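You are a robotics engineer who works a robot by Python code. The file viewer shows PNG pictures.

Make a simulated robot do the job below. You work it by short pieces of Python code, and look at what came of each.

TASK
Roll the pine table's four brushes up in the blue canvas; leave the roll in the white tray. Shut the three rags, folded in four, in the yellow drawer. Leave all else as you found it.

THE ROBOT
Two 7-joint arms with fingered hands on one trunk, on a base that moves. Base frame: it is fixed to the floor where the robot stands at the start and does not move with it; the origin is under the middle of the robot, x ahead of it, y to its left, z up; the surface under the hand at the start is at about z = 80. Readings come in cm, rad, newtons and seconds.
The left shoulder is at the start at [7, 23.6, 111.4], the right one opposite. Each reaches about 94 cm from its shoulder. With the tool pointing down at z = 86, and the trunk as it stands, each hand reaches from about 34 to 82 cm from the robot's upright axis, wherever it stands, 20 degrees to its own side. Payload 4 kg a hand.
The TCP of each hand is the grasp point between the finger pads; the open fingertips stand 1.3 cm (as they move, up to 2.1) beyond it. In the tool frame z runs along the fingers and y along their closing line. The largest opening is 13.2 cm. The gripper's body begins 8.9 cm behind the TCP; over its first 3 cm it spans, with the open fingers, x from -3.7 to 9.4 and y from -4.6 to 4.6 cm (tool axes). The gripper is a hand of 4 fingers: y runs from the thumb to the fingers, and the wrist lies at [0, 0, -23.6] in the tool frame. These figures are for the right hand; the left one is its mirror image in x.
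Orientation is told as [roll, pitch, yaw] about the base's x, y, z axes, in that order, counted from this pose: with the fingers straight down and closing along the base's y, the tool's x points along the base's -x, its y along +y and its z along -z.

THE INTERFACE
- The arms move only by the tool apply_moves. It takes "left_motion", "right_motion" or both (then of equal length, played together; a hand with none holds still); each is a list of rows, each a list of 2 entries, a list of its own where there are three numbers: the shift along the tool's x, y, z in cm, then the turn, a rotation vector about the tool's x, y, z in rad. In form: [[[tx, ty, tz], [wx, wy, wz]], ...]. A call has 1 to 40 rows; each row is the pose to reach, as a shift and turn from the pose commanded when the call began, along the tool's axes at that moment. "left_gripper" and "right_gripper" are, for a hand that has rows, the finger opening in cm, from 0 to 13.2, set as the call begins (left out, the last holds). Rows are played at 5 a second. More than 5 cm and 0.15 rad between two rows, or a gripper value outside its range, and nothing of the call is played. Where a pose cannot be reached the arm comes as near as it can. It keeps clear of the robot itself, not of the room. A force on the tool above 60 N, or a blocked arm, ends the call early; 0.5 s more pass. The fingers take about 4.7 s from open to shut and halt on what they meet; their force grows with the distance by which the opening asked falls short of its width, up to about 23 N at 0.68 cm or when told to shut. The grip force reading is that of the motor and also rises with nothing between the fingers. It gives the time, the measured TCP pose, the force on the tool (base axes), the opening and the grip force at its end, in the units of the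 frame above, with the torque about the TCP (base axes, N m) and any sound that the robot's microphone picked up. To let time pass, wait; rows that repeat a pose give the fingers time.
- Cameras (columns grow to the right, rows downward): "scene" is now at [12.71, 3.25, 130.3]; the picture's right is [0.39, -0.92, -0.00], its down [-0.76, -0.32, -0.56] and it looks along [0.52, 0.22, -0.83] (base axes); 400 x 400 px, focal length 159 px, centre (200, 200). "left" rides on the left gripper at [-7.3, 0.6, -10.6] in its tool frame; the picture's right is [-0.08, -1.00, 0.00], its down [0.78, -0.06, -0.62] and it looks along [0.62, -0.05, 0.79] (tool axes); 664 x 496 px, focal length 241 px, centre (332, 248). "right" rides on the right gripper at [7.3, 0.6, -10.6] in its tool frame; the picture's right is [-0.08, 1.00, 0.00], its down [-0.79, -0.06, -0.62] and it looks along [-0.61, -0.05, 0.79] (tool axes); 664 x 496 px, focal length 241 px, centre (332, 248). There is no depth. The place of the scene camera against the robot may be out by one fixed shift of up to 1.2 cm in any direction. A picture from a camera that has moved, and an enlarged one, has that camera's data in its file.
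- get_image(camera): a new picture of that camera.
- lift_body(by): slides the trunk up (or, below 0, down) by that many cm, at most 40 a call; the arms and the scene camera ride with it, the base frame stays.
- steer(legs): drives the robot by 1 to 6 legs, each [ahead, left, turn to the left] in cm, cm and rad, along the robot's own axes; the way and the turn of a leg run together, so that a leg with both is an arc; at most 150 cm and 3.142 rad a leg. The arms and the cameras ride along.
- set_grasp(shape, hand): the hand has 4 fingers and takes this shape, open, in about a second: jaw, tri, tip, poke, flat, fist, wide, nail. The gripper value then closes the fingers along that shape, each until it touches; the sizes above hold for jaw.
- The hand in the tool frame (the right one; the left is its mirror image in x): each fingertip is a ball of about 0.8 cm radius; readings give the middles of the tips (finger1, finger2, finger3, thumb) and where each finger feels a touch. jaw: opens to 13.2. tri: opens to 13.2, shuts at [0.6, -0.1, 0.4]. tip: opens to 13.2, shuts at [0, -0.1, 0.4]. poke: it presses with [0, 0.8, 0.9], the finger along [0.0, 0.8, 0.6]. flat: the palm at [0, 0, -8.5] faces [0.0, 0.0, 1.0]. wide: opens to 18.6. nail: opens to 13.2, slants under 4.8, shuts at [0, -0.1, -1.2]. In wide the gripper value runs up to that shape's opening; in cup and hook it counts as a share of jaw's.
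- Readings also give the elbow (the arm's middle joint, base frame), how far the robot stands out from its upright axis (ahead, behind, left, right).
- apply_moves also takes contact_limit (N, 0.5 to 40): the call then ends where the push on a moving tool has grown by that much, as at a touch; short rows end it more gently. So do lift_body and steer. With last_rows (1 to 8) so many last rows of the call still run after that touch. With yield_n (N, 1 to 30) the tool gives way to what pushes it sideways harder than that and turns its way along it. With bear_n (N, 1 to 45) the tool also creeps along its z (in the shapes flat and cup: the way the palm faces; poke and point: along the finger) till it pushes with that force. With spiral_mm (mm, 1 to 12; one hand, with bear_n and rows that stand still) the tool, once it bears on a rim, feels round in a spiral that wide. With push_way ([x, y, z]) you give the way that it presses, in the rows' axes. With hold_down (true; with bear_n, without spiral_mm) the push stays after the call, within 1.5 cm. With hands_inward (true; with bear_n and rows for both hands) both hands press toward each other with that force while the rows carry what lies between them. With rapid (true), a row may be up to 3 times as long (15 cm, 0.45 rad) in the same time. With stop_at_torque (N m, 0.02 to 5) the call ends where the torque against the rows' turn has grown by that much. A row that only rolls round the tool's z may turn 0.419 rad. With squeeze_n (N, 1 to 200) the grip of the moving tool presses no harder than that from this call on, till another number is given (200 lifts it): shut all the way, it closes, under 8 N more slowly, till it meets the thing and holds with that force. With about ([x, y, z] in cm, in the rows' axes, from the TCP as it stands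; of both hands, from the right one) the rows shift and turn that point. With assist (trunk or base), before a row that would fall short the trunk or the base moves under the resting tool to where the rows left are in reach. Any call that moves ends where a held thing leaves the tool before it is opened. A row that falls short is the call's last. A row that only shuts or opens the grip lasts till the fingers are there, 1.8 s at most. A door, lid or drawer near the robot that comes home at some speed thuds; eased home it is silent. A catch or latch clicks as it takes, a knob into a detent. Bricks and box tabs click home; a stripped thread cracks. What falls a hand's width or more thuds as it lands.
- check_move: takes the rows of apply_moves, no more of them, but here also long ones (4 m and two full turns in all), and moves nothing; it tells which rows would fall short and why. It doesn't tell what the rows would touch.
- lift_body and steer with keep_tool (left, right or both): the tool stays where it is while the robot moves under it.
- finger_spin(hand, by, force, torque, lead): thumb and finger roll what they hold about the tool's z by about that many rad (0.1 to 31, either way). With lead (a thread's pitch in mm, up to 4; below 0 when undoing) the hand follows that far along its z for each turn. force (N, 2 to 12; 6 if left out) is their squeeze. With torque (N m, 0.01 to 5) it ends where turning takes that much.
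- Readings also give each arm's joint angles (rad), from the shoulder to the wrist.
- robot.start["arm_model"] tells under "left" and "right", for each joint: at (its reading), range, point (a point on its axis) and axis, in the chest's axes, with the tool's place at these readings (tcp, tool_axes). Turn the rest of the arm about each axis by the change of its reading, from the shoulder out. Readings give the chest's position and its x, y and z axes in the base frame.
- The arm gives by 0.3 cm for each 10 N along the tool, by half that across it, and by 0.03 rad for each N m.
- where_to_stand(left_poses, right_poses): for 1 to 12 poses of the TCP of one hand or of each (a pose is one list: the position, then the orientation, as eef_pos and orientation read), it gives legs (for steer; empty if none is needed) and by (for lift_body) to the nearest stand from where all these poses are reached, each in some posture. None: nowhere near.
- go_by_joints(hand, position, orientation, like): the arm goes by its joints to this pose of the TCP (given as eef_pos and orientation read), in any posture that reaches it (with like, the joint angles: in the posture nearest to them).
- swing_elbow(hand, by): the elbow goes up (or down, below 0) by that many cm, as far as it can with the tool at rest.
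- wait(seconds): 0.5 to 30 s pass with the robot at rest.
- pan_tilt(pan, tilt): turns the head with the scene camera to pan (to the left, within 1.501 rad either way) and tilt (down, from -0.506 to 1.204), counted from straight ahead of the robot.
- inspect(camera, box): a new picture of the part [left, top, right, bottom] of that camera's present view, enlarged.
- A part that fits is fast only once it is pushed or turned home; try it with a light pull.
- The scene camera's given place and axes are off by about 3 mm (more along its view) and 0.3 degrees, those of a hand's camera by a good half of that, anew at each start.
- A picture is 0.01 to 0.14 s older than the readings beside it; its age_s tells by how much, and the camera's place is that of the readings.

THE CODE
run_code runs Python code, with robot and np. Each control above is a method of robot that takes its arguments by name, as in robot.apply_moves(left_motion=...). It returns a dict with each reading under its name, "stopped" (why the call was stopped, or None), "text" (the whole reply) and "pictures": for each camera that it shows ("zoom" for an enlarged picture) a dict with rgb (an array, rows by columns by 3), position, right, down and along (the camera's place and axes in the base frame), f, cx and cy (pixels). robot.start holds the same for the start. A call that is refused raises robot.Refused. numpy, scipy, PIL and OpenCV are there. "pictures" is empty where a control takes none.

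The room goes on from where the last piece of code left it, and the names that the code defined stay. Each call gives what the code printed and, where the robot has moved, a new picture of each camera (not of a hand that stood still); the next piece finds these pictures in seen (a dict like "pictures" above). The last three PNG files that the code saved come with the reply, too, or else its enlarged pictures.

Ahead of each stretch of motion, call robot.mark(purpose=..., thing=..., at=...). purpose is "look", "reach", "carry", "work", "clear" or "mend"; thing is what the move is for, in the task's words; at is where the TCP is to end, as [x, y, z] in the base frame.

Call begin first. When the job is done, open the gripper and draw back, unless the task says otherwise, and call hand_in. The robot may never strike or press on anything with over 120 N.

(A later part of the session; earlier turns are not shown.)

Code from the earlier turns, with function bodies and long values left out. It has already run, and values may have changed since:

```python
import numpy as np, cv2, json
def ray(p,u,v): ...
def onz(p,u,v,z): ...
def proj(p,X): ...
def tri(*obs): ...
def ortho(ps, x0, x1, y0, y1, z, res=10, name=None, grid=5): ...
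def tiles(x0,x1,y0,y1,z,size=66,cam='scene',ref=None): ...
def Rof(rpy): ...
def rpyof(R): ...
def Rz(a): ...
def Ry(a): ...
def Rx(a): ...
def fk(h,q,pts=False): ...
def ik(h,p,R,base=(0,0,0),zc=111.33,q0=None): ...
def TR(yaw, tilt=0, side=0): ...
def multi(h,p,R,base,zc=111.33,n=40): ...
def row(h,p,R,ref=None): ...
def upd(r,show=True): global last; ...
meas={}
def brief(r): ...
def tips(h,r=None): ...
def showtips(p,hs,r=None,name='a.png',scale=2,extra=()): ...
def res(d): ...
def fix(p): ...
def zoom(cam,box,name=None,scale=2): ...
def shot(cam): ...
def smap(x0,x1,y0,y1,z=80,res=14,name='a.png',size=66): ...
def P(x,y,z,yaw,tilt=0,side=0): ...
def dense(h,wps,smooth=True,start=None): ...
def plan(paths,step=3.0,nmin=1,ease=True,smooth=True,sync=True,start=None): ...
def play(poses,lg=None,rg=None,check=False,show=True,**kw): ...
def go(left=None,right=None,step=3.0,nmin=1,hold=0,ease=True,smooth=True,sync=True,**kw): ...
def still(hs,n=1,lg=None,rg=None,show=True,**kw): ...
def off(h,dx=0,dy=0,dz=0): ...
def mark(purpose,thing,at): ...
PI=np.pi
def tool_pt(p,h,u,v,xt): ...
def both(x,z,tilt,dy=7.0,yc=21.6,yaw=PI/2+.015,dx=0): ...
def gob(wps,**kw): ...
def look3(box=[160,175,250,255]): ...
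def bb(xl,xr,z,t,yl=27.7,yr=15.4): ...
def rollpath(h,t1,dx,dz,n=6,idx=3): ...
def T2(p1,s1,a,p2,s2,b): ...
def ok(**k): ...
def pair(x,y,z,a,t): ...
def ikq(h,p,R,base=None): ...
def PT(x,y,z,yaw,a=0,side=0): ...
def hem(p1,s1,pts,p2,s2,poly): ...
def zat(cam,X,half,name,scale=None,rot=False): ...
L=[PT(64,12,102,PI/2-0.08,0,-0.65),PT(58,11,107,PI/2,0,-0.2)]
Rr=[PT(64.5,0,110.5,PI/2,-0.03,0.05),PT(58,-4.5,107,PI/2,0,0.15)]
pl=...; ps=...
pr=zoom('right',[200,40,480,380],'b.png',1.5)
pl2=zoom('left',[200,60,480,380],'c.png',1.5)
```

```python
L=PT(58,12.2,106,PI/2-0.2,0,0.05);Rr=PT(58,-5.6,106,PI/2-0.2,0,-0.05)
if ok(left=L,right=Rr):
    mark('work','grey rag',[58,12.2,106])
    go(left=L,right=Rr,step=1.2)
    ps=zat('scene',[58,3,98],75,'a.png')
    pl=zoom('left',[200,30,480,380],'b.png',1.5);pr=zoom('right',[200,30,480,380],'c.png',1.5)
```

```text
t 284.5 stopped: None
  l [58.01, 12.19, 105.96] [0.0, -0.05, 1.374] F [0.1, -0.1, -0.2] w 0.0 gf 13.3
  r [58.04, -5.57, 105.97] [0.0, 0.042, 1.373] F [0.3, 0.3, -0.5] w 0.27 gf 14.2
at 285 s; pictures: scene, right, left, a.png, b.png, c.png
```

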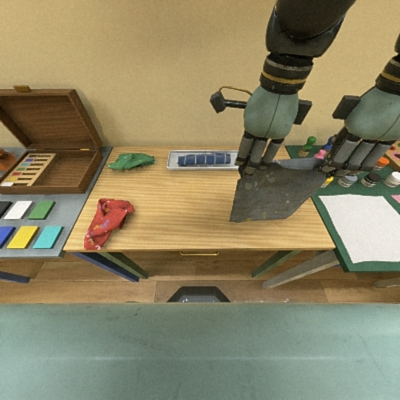

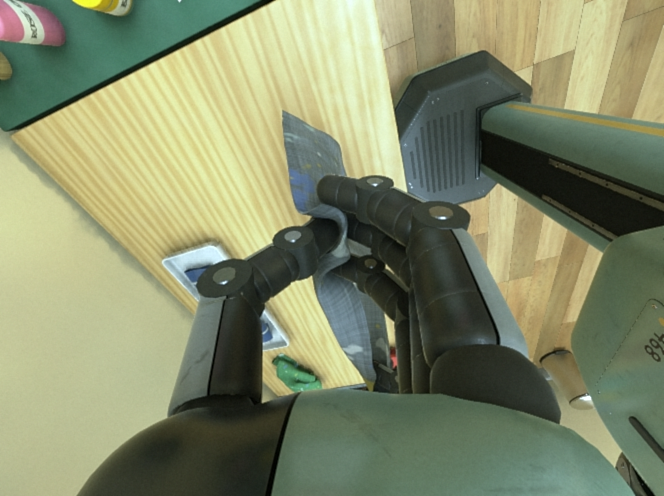

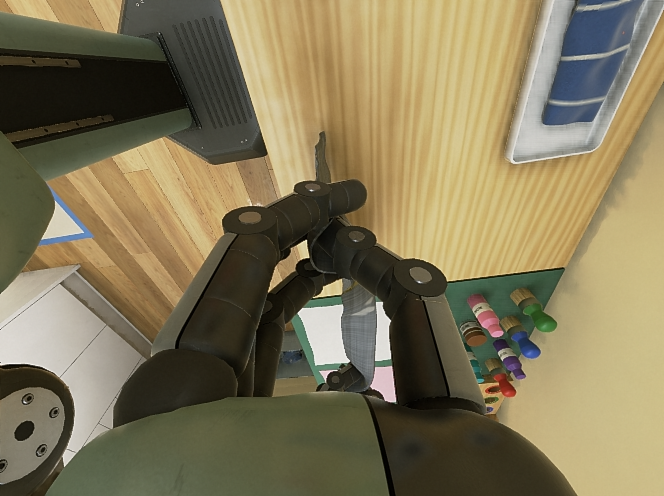

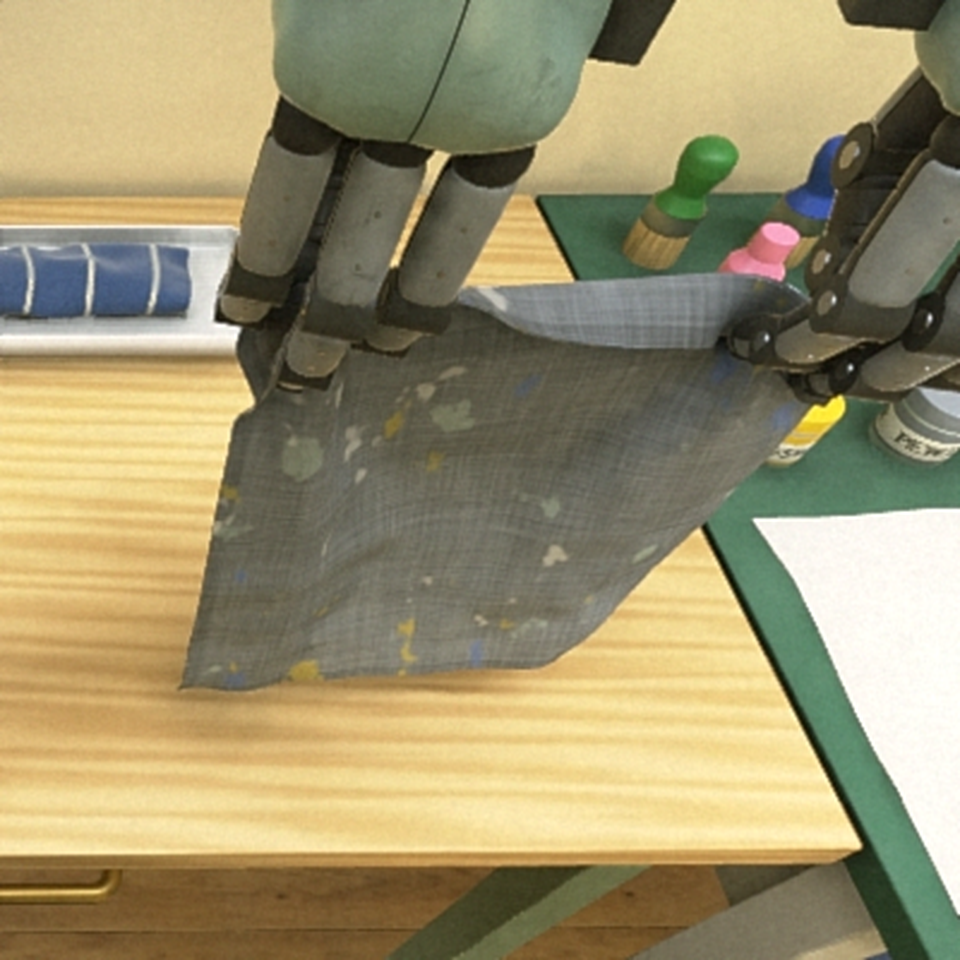

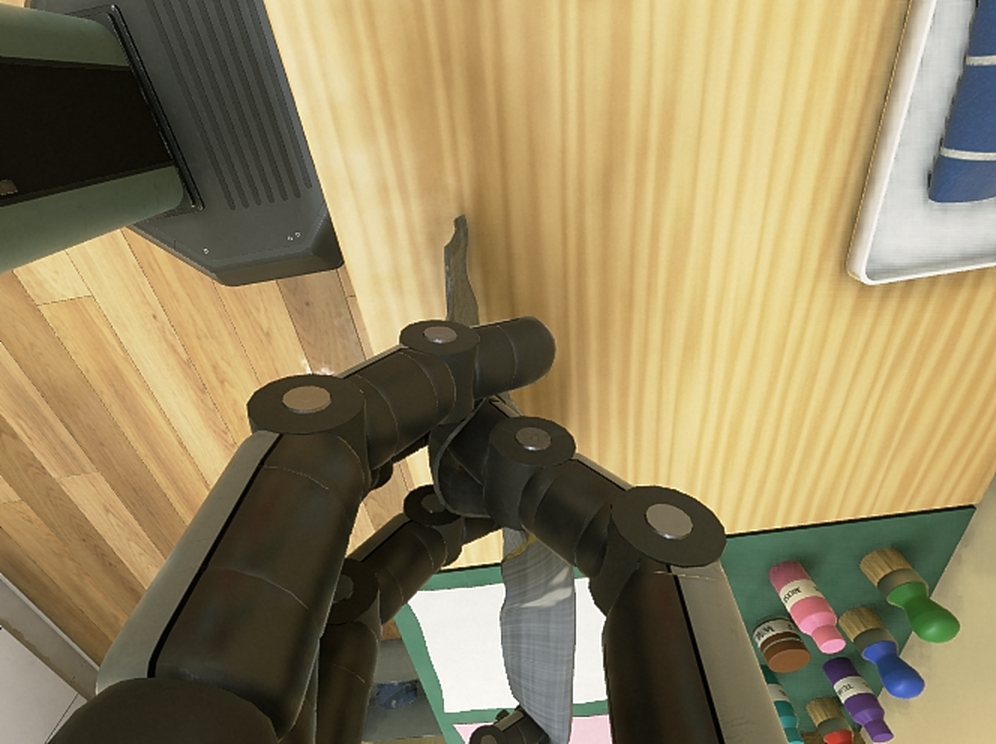

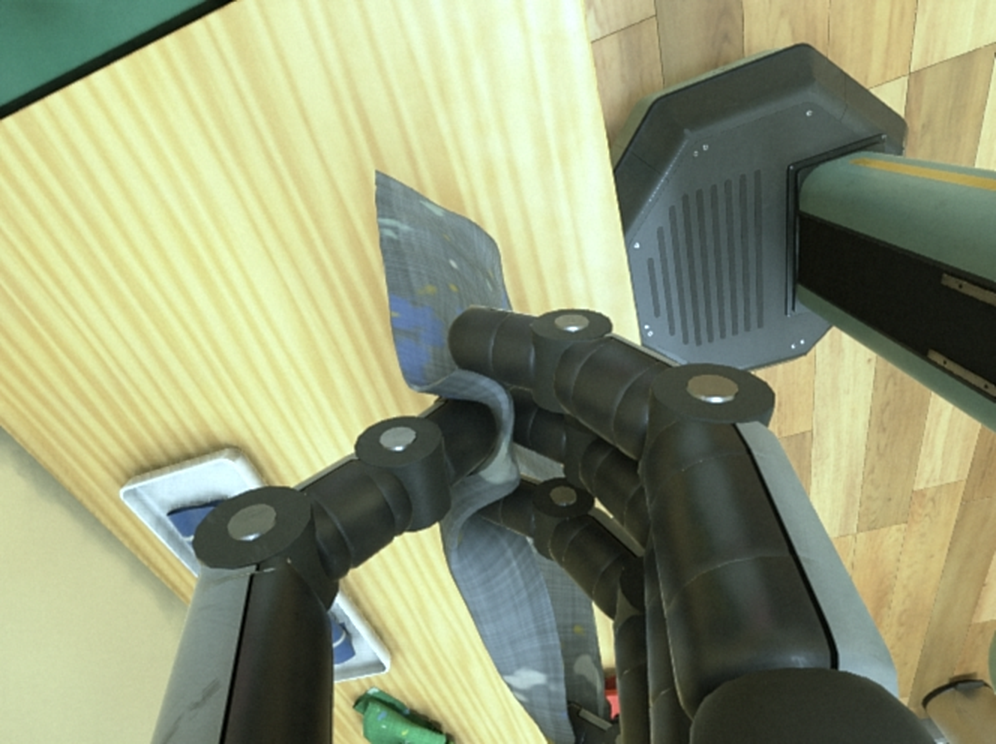

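```python
print(T2(ps,2.4,(181,688),pl,1.5,(461,216)),[onz(pr,377/1.5,171/1.5,z).round(1) for z in(82,84)])
L=[PT(58,12.5,105.6,PI/2-0.15,0,0.05),PT(60.5,13.2,102.5,PI/2-0.1,0,0.05)]
Rr=[PT(57.8,-5.9,105.6,PI/2-0.55,0,-0.1),PT(60.3,-5.2,102.5,PI/2-0.55,0,-0.1)]
if ok(left=L,right=Rr):
    mark('work','grey rag',[60.5,13.2,102.5])
    go(left=L,right=Rr,step=1.2)
    ps=zat('scene',[58,3,94],70,'a.png')
    pl=zoom('left',[200,30,480,380],'b.png',1.5);pr=zoom('right',[200,30,480,380],'c.png',1.5)
```

```text
(array([56.85, 12.88, 80.98]), 0.1) [array([ 63.2, -10.4,  82. ]), array([ 62.8, -10.5,  84. ])]
t 288.2 stopped: None
  l [60.45, 13.24, 102.54] [0.0, -0.056, 1.466] F [0.1, -0.2, 0.2] w 0.0 gf 14.2
  r [60.26, -5.23, 102.51] [-0.001, 0.107, 1.018] F [0.2, 0.3, -0.9] w 0.27 gf 13.3
at 288 s; pictures: scene, right, left, a.png, b.png, c.png
```

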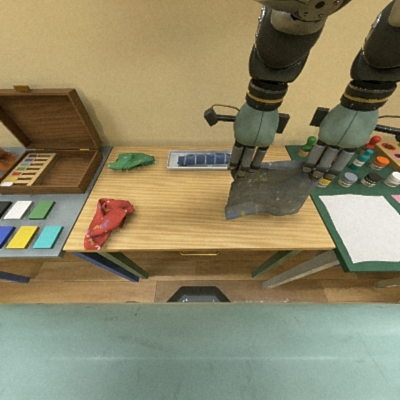

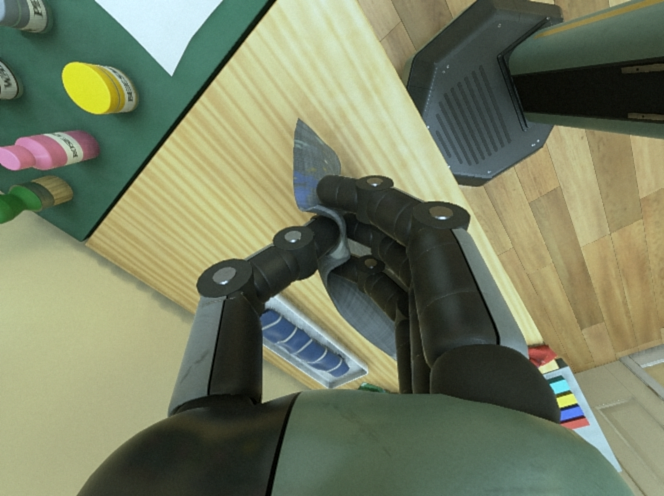

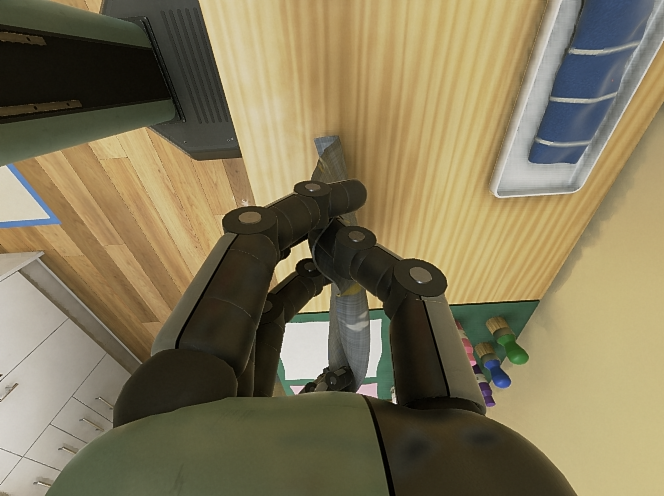

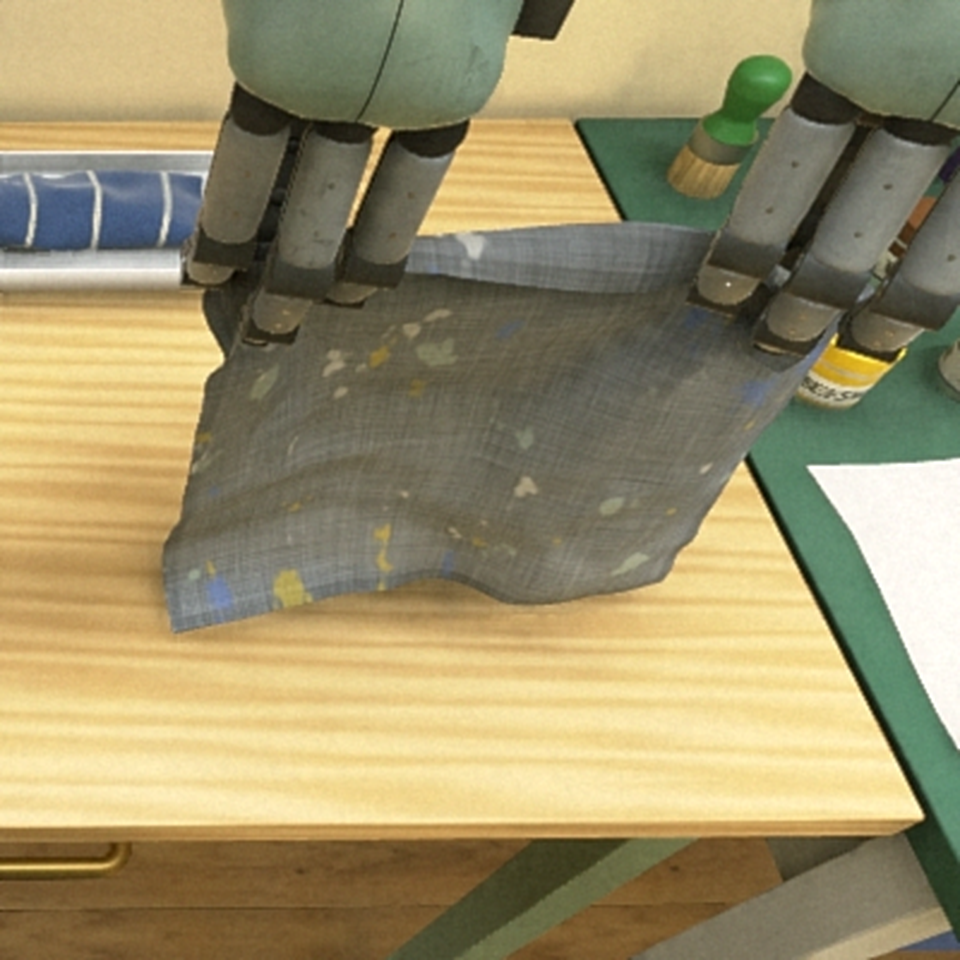

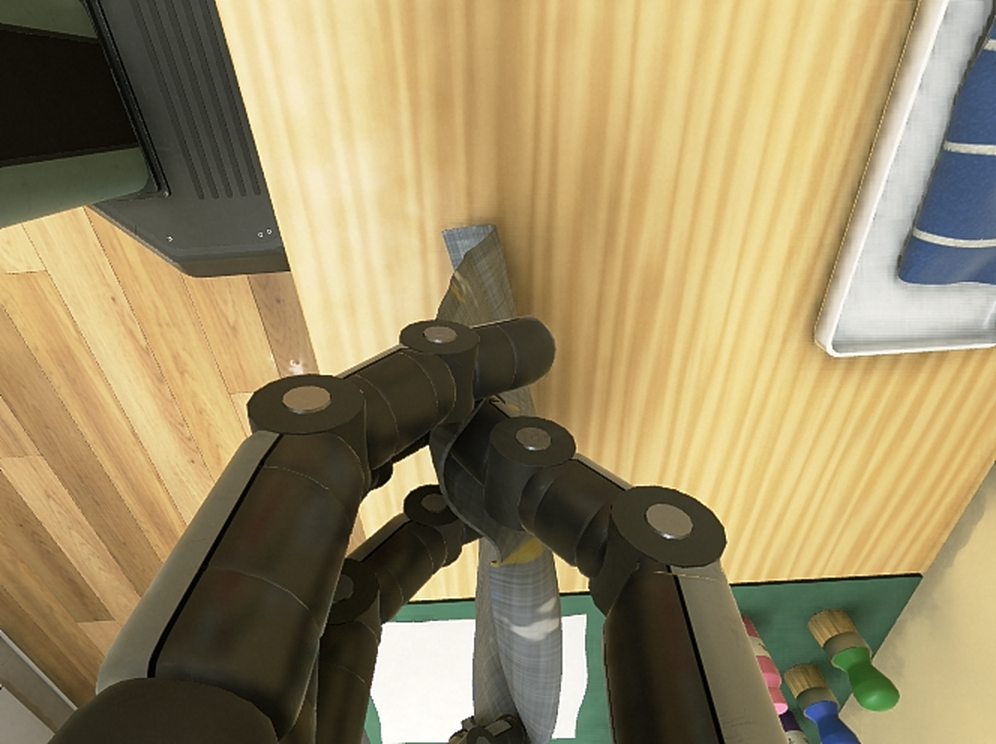

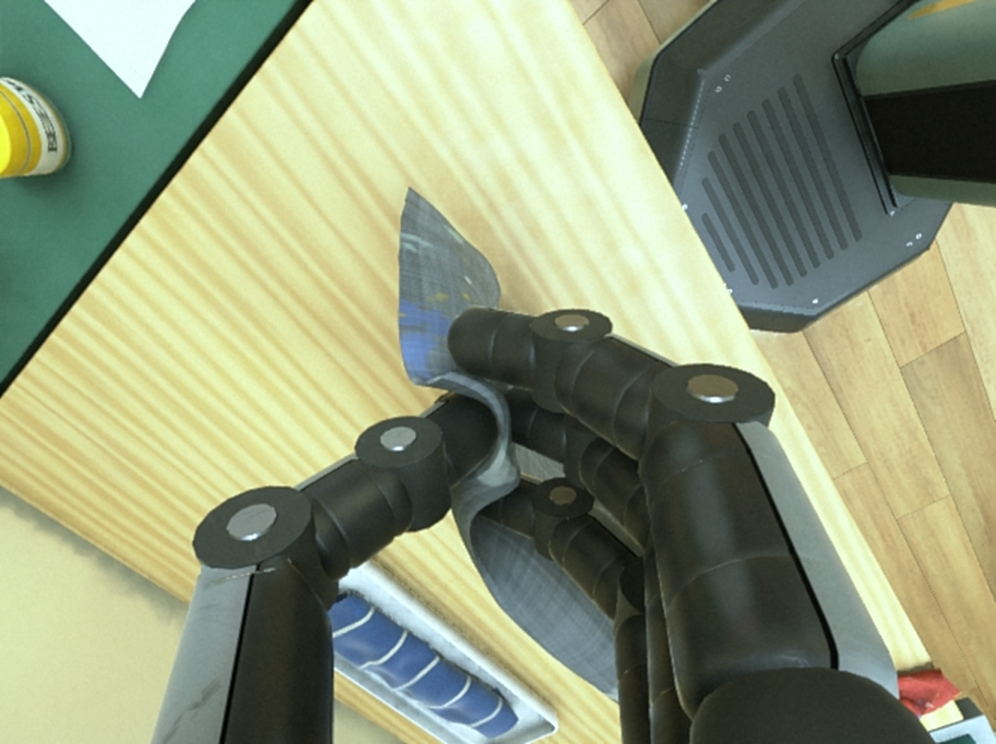

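```python
L=[PT(66,13.2,99.5,PI/2-0.05,0,0.05),PT(75,13.2,93.0,PI/2,0,0.05)]
Rr=[PT(66,-5.2,98.3,PI/2-0.5,0,-0.1),PT(75.5,-5.2,91.0,PI/2-0.35,0,-0.1)]
if ok(left=L,right=Rr):
    mark('work','grey rag',[75,13.2,93])
    go(left=L,right=Rr,step=1.8)
    ps=zat('scene',[66,3,86],55,'a.png')
    pl=zoom('left',[100,30,480,380],'b.png',1.5);pr=zoom('right',[200,30,580,380],'c.png',1.5)
```

```text
t 291.7 stopped: None
  l [75.12, 13.15, 93.03] [0.0, -0.049, 1.571] F [-0.4, 0.1, 0.0] w 0.0 gf 14.2
  r [75.5, -5.15, 91.06] [0.002, 0.096, 1.222] F [0.4, 0.5, -0.3] w 0.27 gf 14.0
at 292 s; pictures: scene, right, left, a.png, b.png, c.png
```

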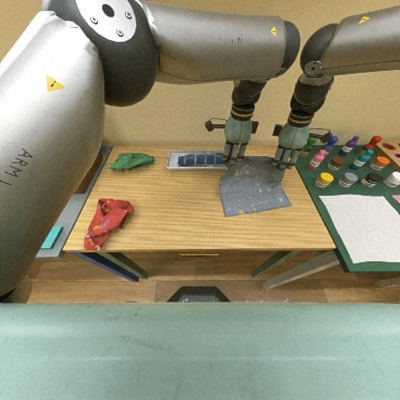

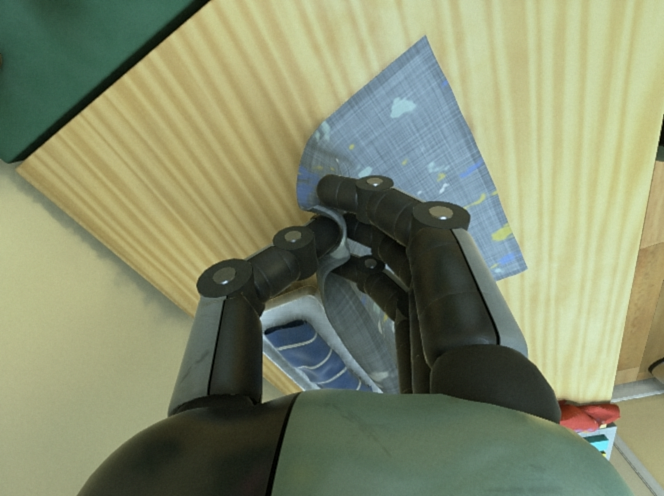

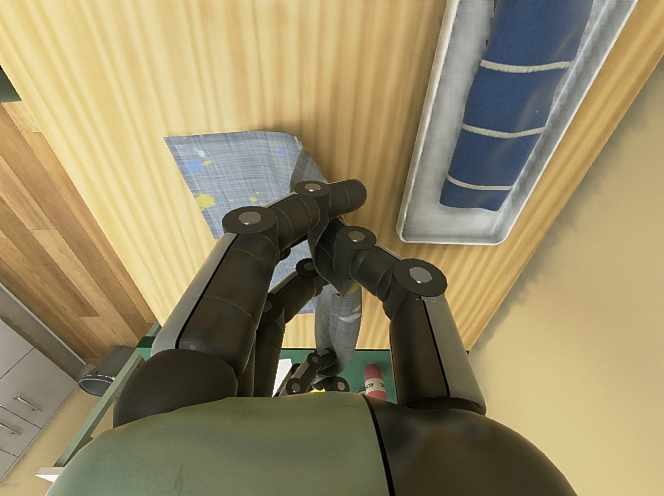

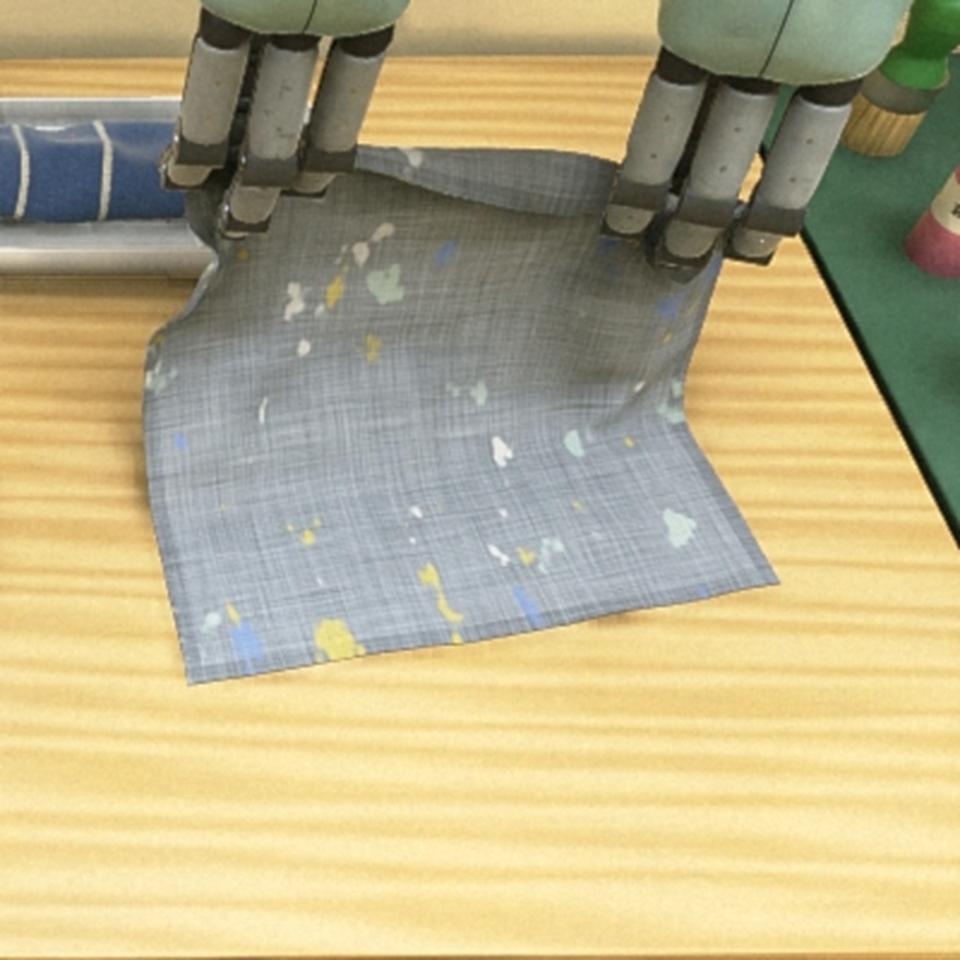

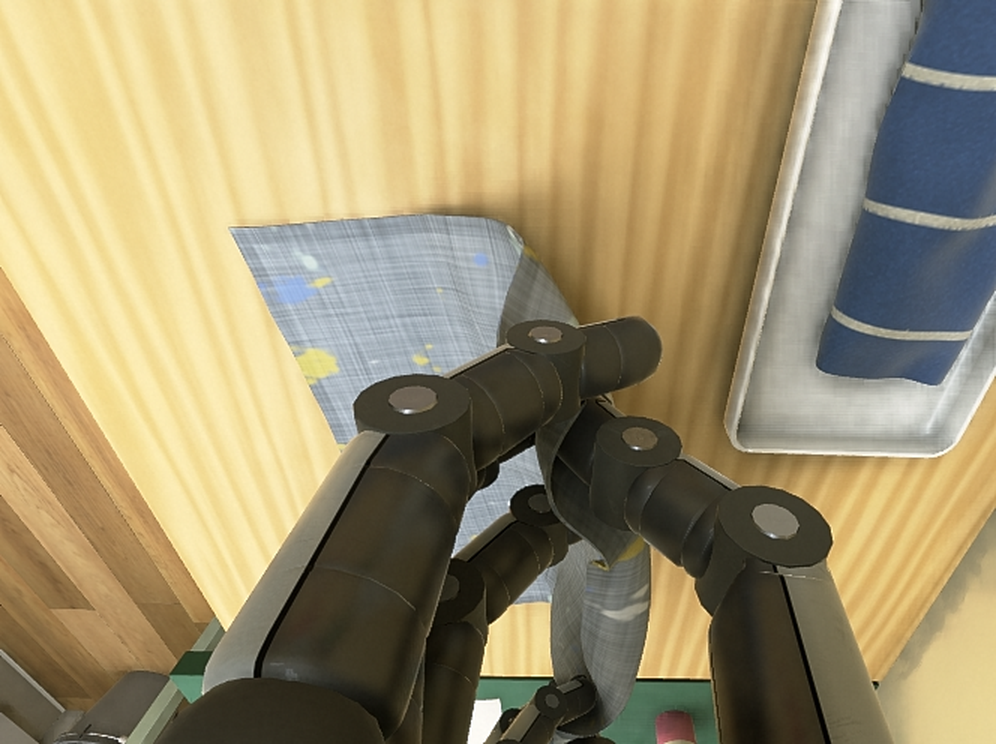

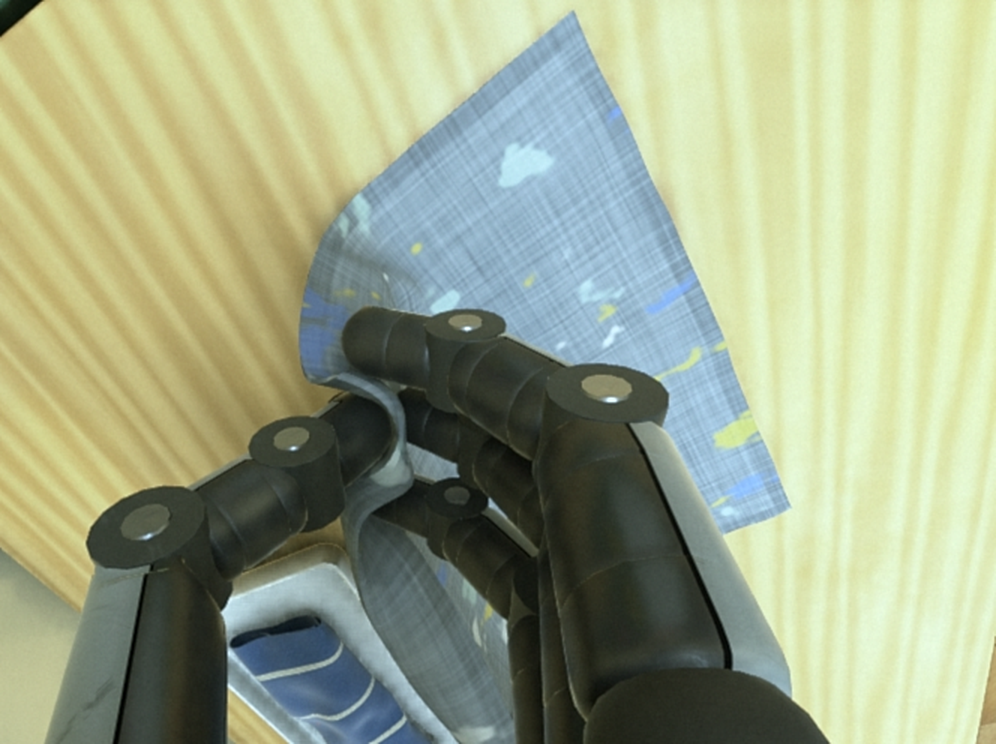

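```python
A=T2(ps,2.4,(188,685),pl,1.5,(230,228));B=T2(ps,2.4,(779,582),pr,1.5,(573,11));A2=T2(ps,2.4,(188,685),pr,1.5,(791,509))
print(A,B,A2,np.linalg.norm(A[0]-B[0]))
print(onz(ps,188/2.4,685/2.4,80.1),onz(ps,779/2.4,582/2.4,80.1))
print('left hem',onz(ps,150/2.4,500/2.4,80.2),'right hem',onz(ps,688/2.4,425/2.4,80.2))
p1=zat('scene',meas['left'][0],20,'a.png');p2=zat('scene',meas['right'][0],20,'b.png')
print(tips('left').round(1),tips('right').round(1))
```

```text
(array([59.43, 14.17, 79.87]), 0.02) (array([ 65.51, -11.41,  80.02]), 0.04) (array([59.39, 14.2 , 79.93]), 0.0) 26.29306562575007
[59.3  14.22 80.1 ] [ 65.44 -11.39  80.1 ]
left hem [68.62 15.51 80.2 ] right hem [74.05 -9.64 80.2 ]
[[75.9 15.4 93.1]
 [73.6 13.1 92.2]
 [75.9 10.8 92.7]
 [75.  13.1 92.8]] [[74.5 -7.3 91.1]
 [74.4 -4.8 90.5]
 [76.1 -3.  90.5]
 [75.9 -5.3 91.1]]
at 292 s; pictures: a.png, b.png
```

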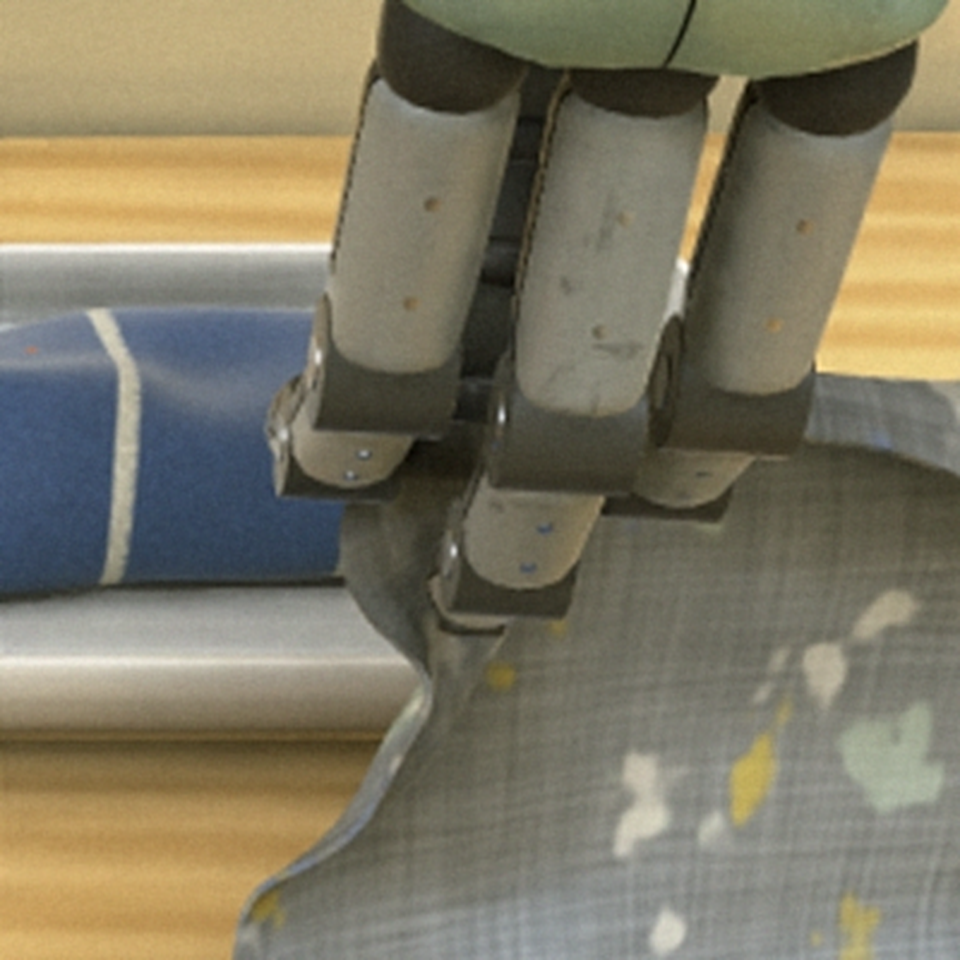

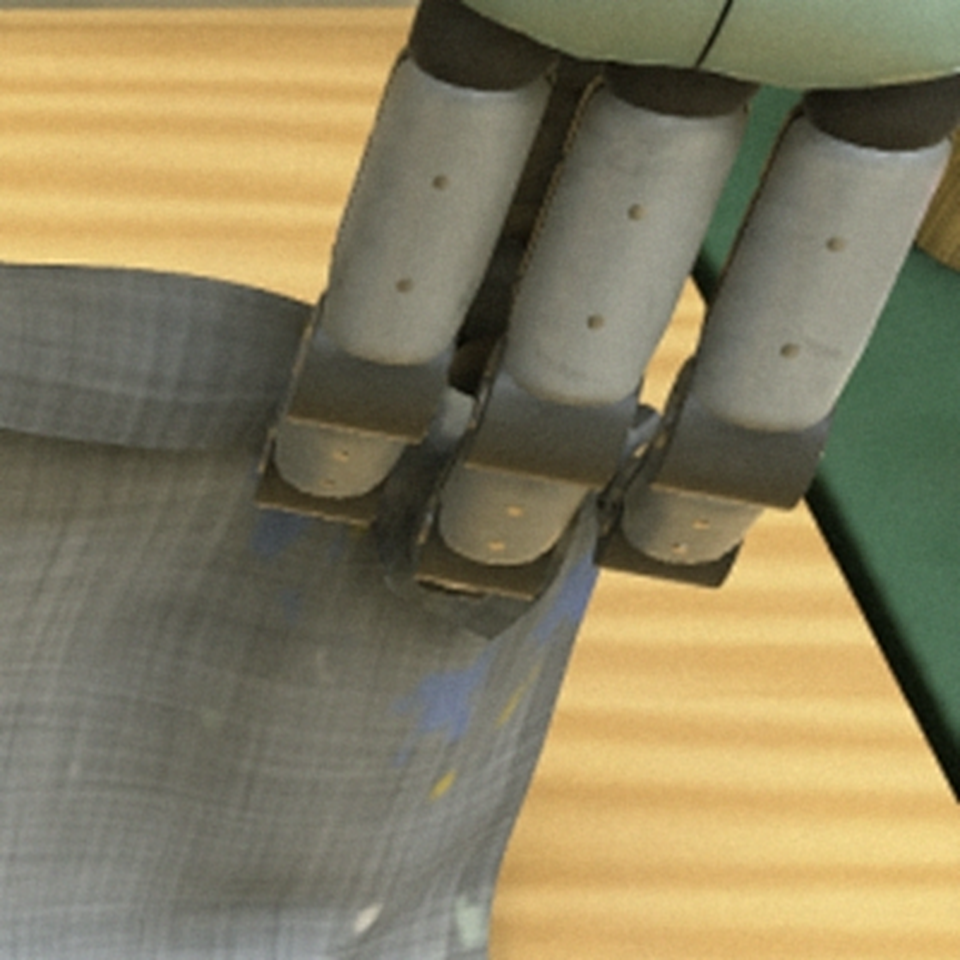

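```python
A=np.array([59.4,14.2]);B=np.array([65.5,-11.4])
v=(A-B)/np.linalg.norm(A-B);u=np.array([v[1],-v[0]]);th=np.arctan2(u[1],u[0])
def CL(a,b,h,dy,t=0,s=0): p=A+a*u-b*v;return PT(p[0],p[1],80+h,PI/2+th+dy,t,s)
def CR(a,b,h,dy,t=0,s=0): p=B+a*u+b*v;return PT(p[0],p[1],80+h,PI/2+th+dy,t,s)
print([( (meas[h][0][:2]-c)@u,(meas[h][0][:2]-c)@v) for h,c in(('left',A),('right',B))])
L=[CL(10,3.6,11.2,0,-.05,.03),CL(5.3,3.0,7.2,.1,-.15,0),CL(2.4,2.8,2.8,.15,-.2,0)]
Rr=[CR(9.0,4.3,9.2,-.2,-.05,-.05),CR(6.3,4.8,6.3,.15,-.15,0),CR(4.3,5.0,3.0,.35,-.2,0)]
print([np.linalg.norm(a[0]-b[0]).round(1) for a,b in zip(L,Rr)])
if ok(left=L,right=Rr):
    mark('work','grey rag',L[-1][0])
    go(left=L,right=Rr,step=1.6)
    ps=zat('scene',[67,3,82],50,'a.png')
    pl=zoom('left',[150,30,550,380],'b.png',1.5);pr=zoom('right',[130,30,530,380],'c.png',1.5)
```

```text
[(np.float64(15.048491186126725), np.float64(-4.6651702027971576)), (np.float64(11.176352799479636), np.float64(3.7618663056472035))]
[np.float64(18.6), np.float64(18.6), np.float64(18.6)]
t 296.3 stopped: None
  l [62.28, 12.06, 82.74] [-0.202, 0.003, 1.955] F [0.1, 0.0, 0.0] w 0.0 gf 13.6
  r [68.46, -5.5, 82.98] [-0.195, 0.0, 2.15] F [-0.9, 0.3, -1.2] w 0.27 gf 14.2
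at 296 s; pictures: scene, right, left, a.png, b.png, c.png
```

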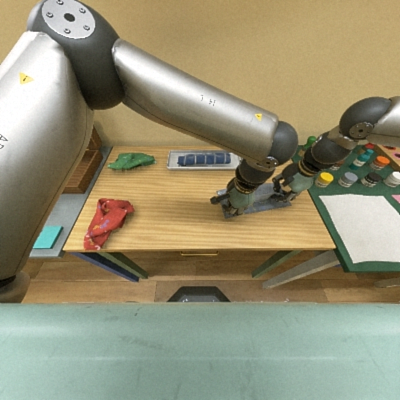

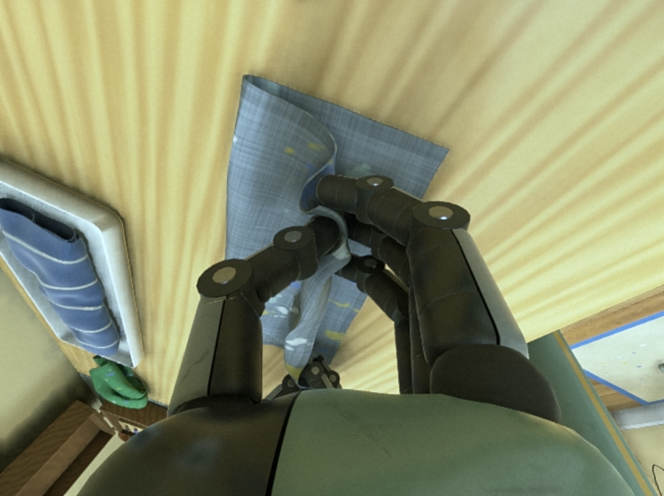

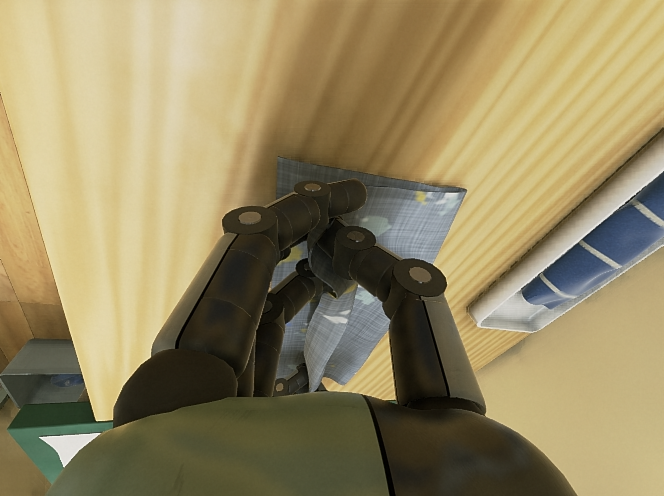

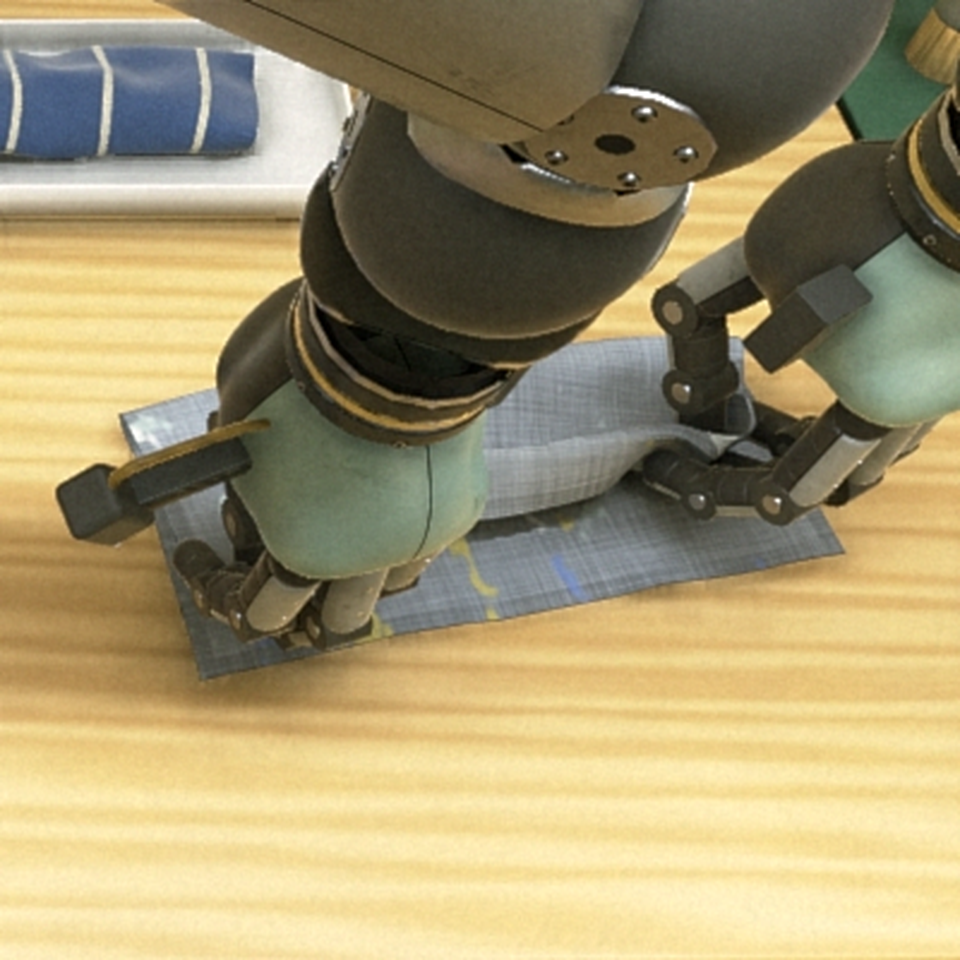

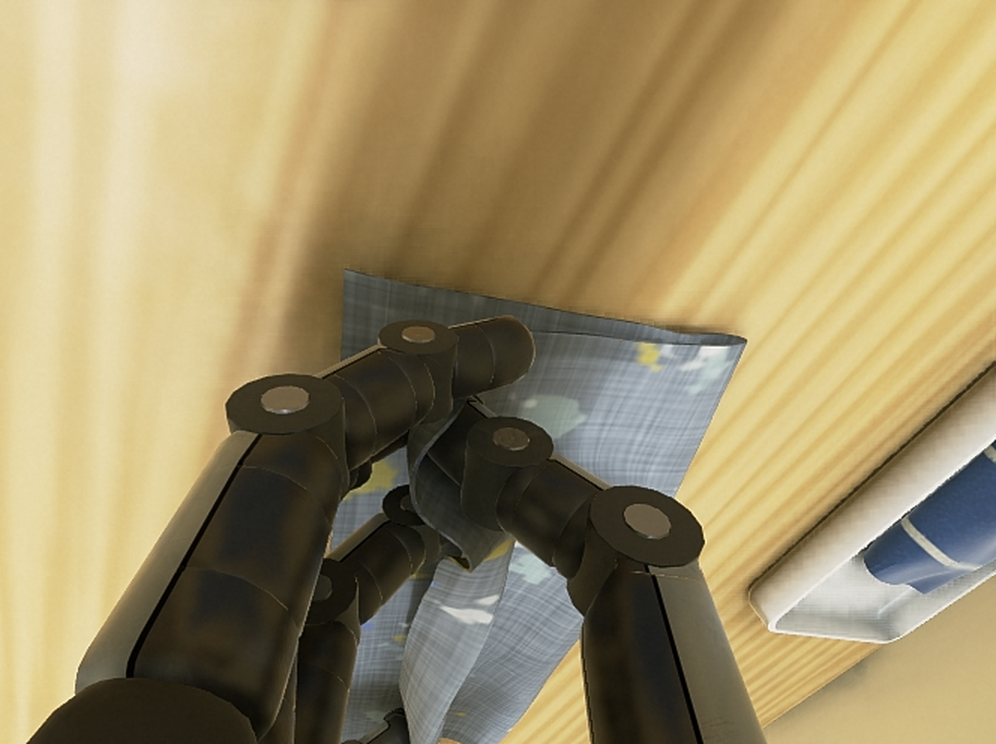

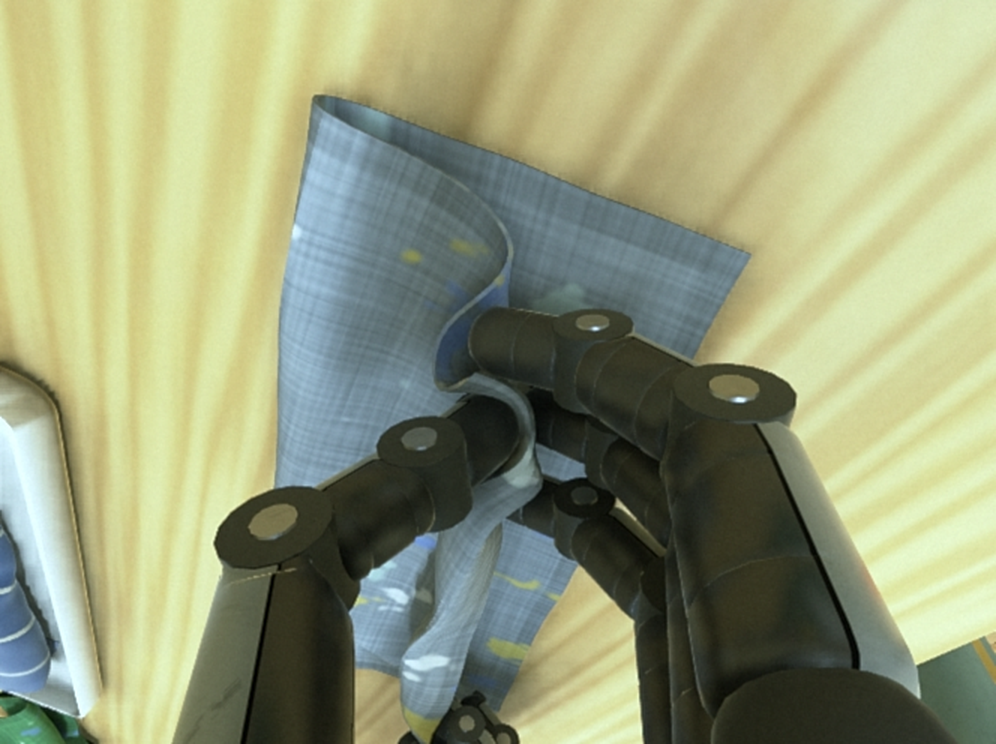

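```python
fl=T2(ps,2.4,(120,414),pl,1.5,(745,341));fr=T2(ps,2.4,(742,339),pr,1.5,(315,98))
a=T2(ps,2.4,(203,680),pl,1.5,(343,267));b=T2(ps,2.4,(845,552),pr,1.5,(750,255))
print(fl,fr,a,b)
print((fl[0][:2]-a[0][:2])@u,(fl[0][:2]-a[0][:2])@v,(fr[0][:2]-b[0][:2])@u,(fr[0][:2]-b[0][:2])@v)
```

```text
(array([72.25, 16.58, 78.75]), 0.15) (array([75.44, -9.37, 81.25]), 0.04) (array([58.56, 14.02, 80.34]), 0.01) (array([ 65.54, -11.39,  79.98]), 0.03)
13.910545627993214 -0.6829497283979528 10.098597102236479 -0.3297522808121834
at 296 s; pictures: none, as the robot has not moved
```

```python
for z in (80,80.5,81):
    print(z,onz(pl,745/1.5,341/1.5,z).round(1),onz(ps,120/2.4,414/2.4,z).round(1),'|',onz(pr,315/1.5,98/1.5,z).round(1),onz(ps,742/2.4,339/2.4,z).round(1))
print(onz(pl,343/1.5,267/1.5,80),onz(ps,203/2.4,680/2.4,80))
ortho([ps],54,82,-16,22,80.5,24,'a.png');ortho([pr],54,82,-16,22,80.5,24,'b.png');ortho([pl],54,82,-16,22,80.5,24,'c.png')
```

```text
80 [70.9 16.5 80. ] [71.2 16.8 80. ] | [76. -9. 80.] [ 76.5 -10.2  80. ]
80.5 [70.4 16.6 80.5] [70.8 16.9 80.5] | [75.8 -9.1 80.5] [76.1 -9.8 80.5]
81 [69.8 16.6 81. ] [70.4 16.9 81. ] | [75.6 -9.3 81. ] [75.6 -9.5 81. ]
[58.61 13.91 80.  ] [58.75 13.98 80.  ]
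at 296 s; pictures: a.png, b.png, c.png
```

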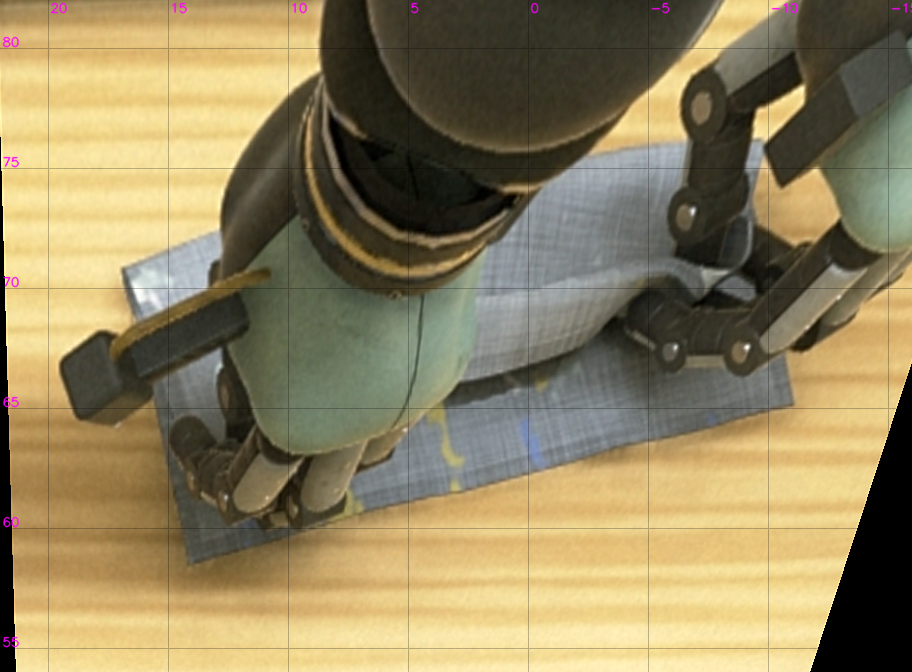

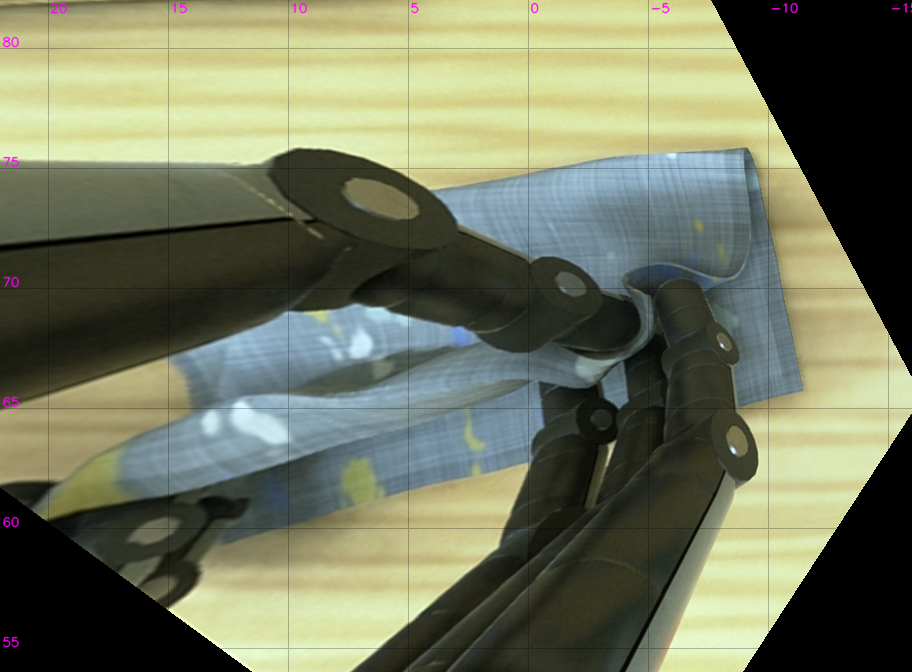

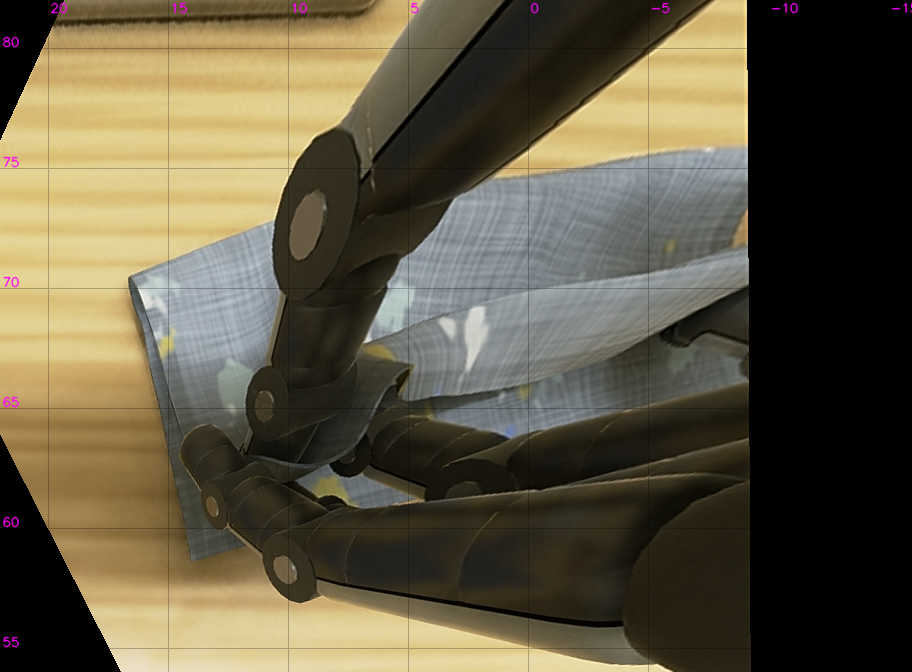

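```python
Rr=[CR(6.6,4.7,4.8,.25,-.15,0),CR(7.5,4.4,4.2,.25,-.15,0),CR(6.9,4.4,2.8,.3,-.2,0)]
if ok(right=Rr):
    mark('work','grey rag',Rr[-1][0])
    go(right=Rr,step=1.0)
    ps=zat('scene',[67,3,82],50,'a.png')
    pr=zoom('right',[130,30,530,380],'c.png',1.5)
```

```text
t 298.4 stopped: None
  l [62.3, 12.06, 82.76] [-0.202, 0.003, 1.955] F [0.2, 0.0, -0.1] w 0.0 gf 14.2
  r [71.23, -5.5, 82.77] [-0.206, 0.004, 2.11] F [-1.0, 0.5, -0.7] w 0.27 gf 13.8
at 298 s; pictures: scene, right, a.png, c.png
```

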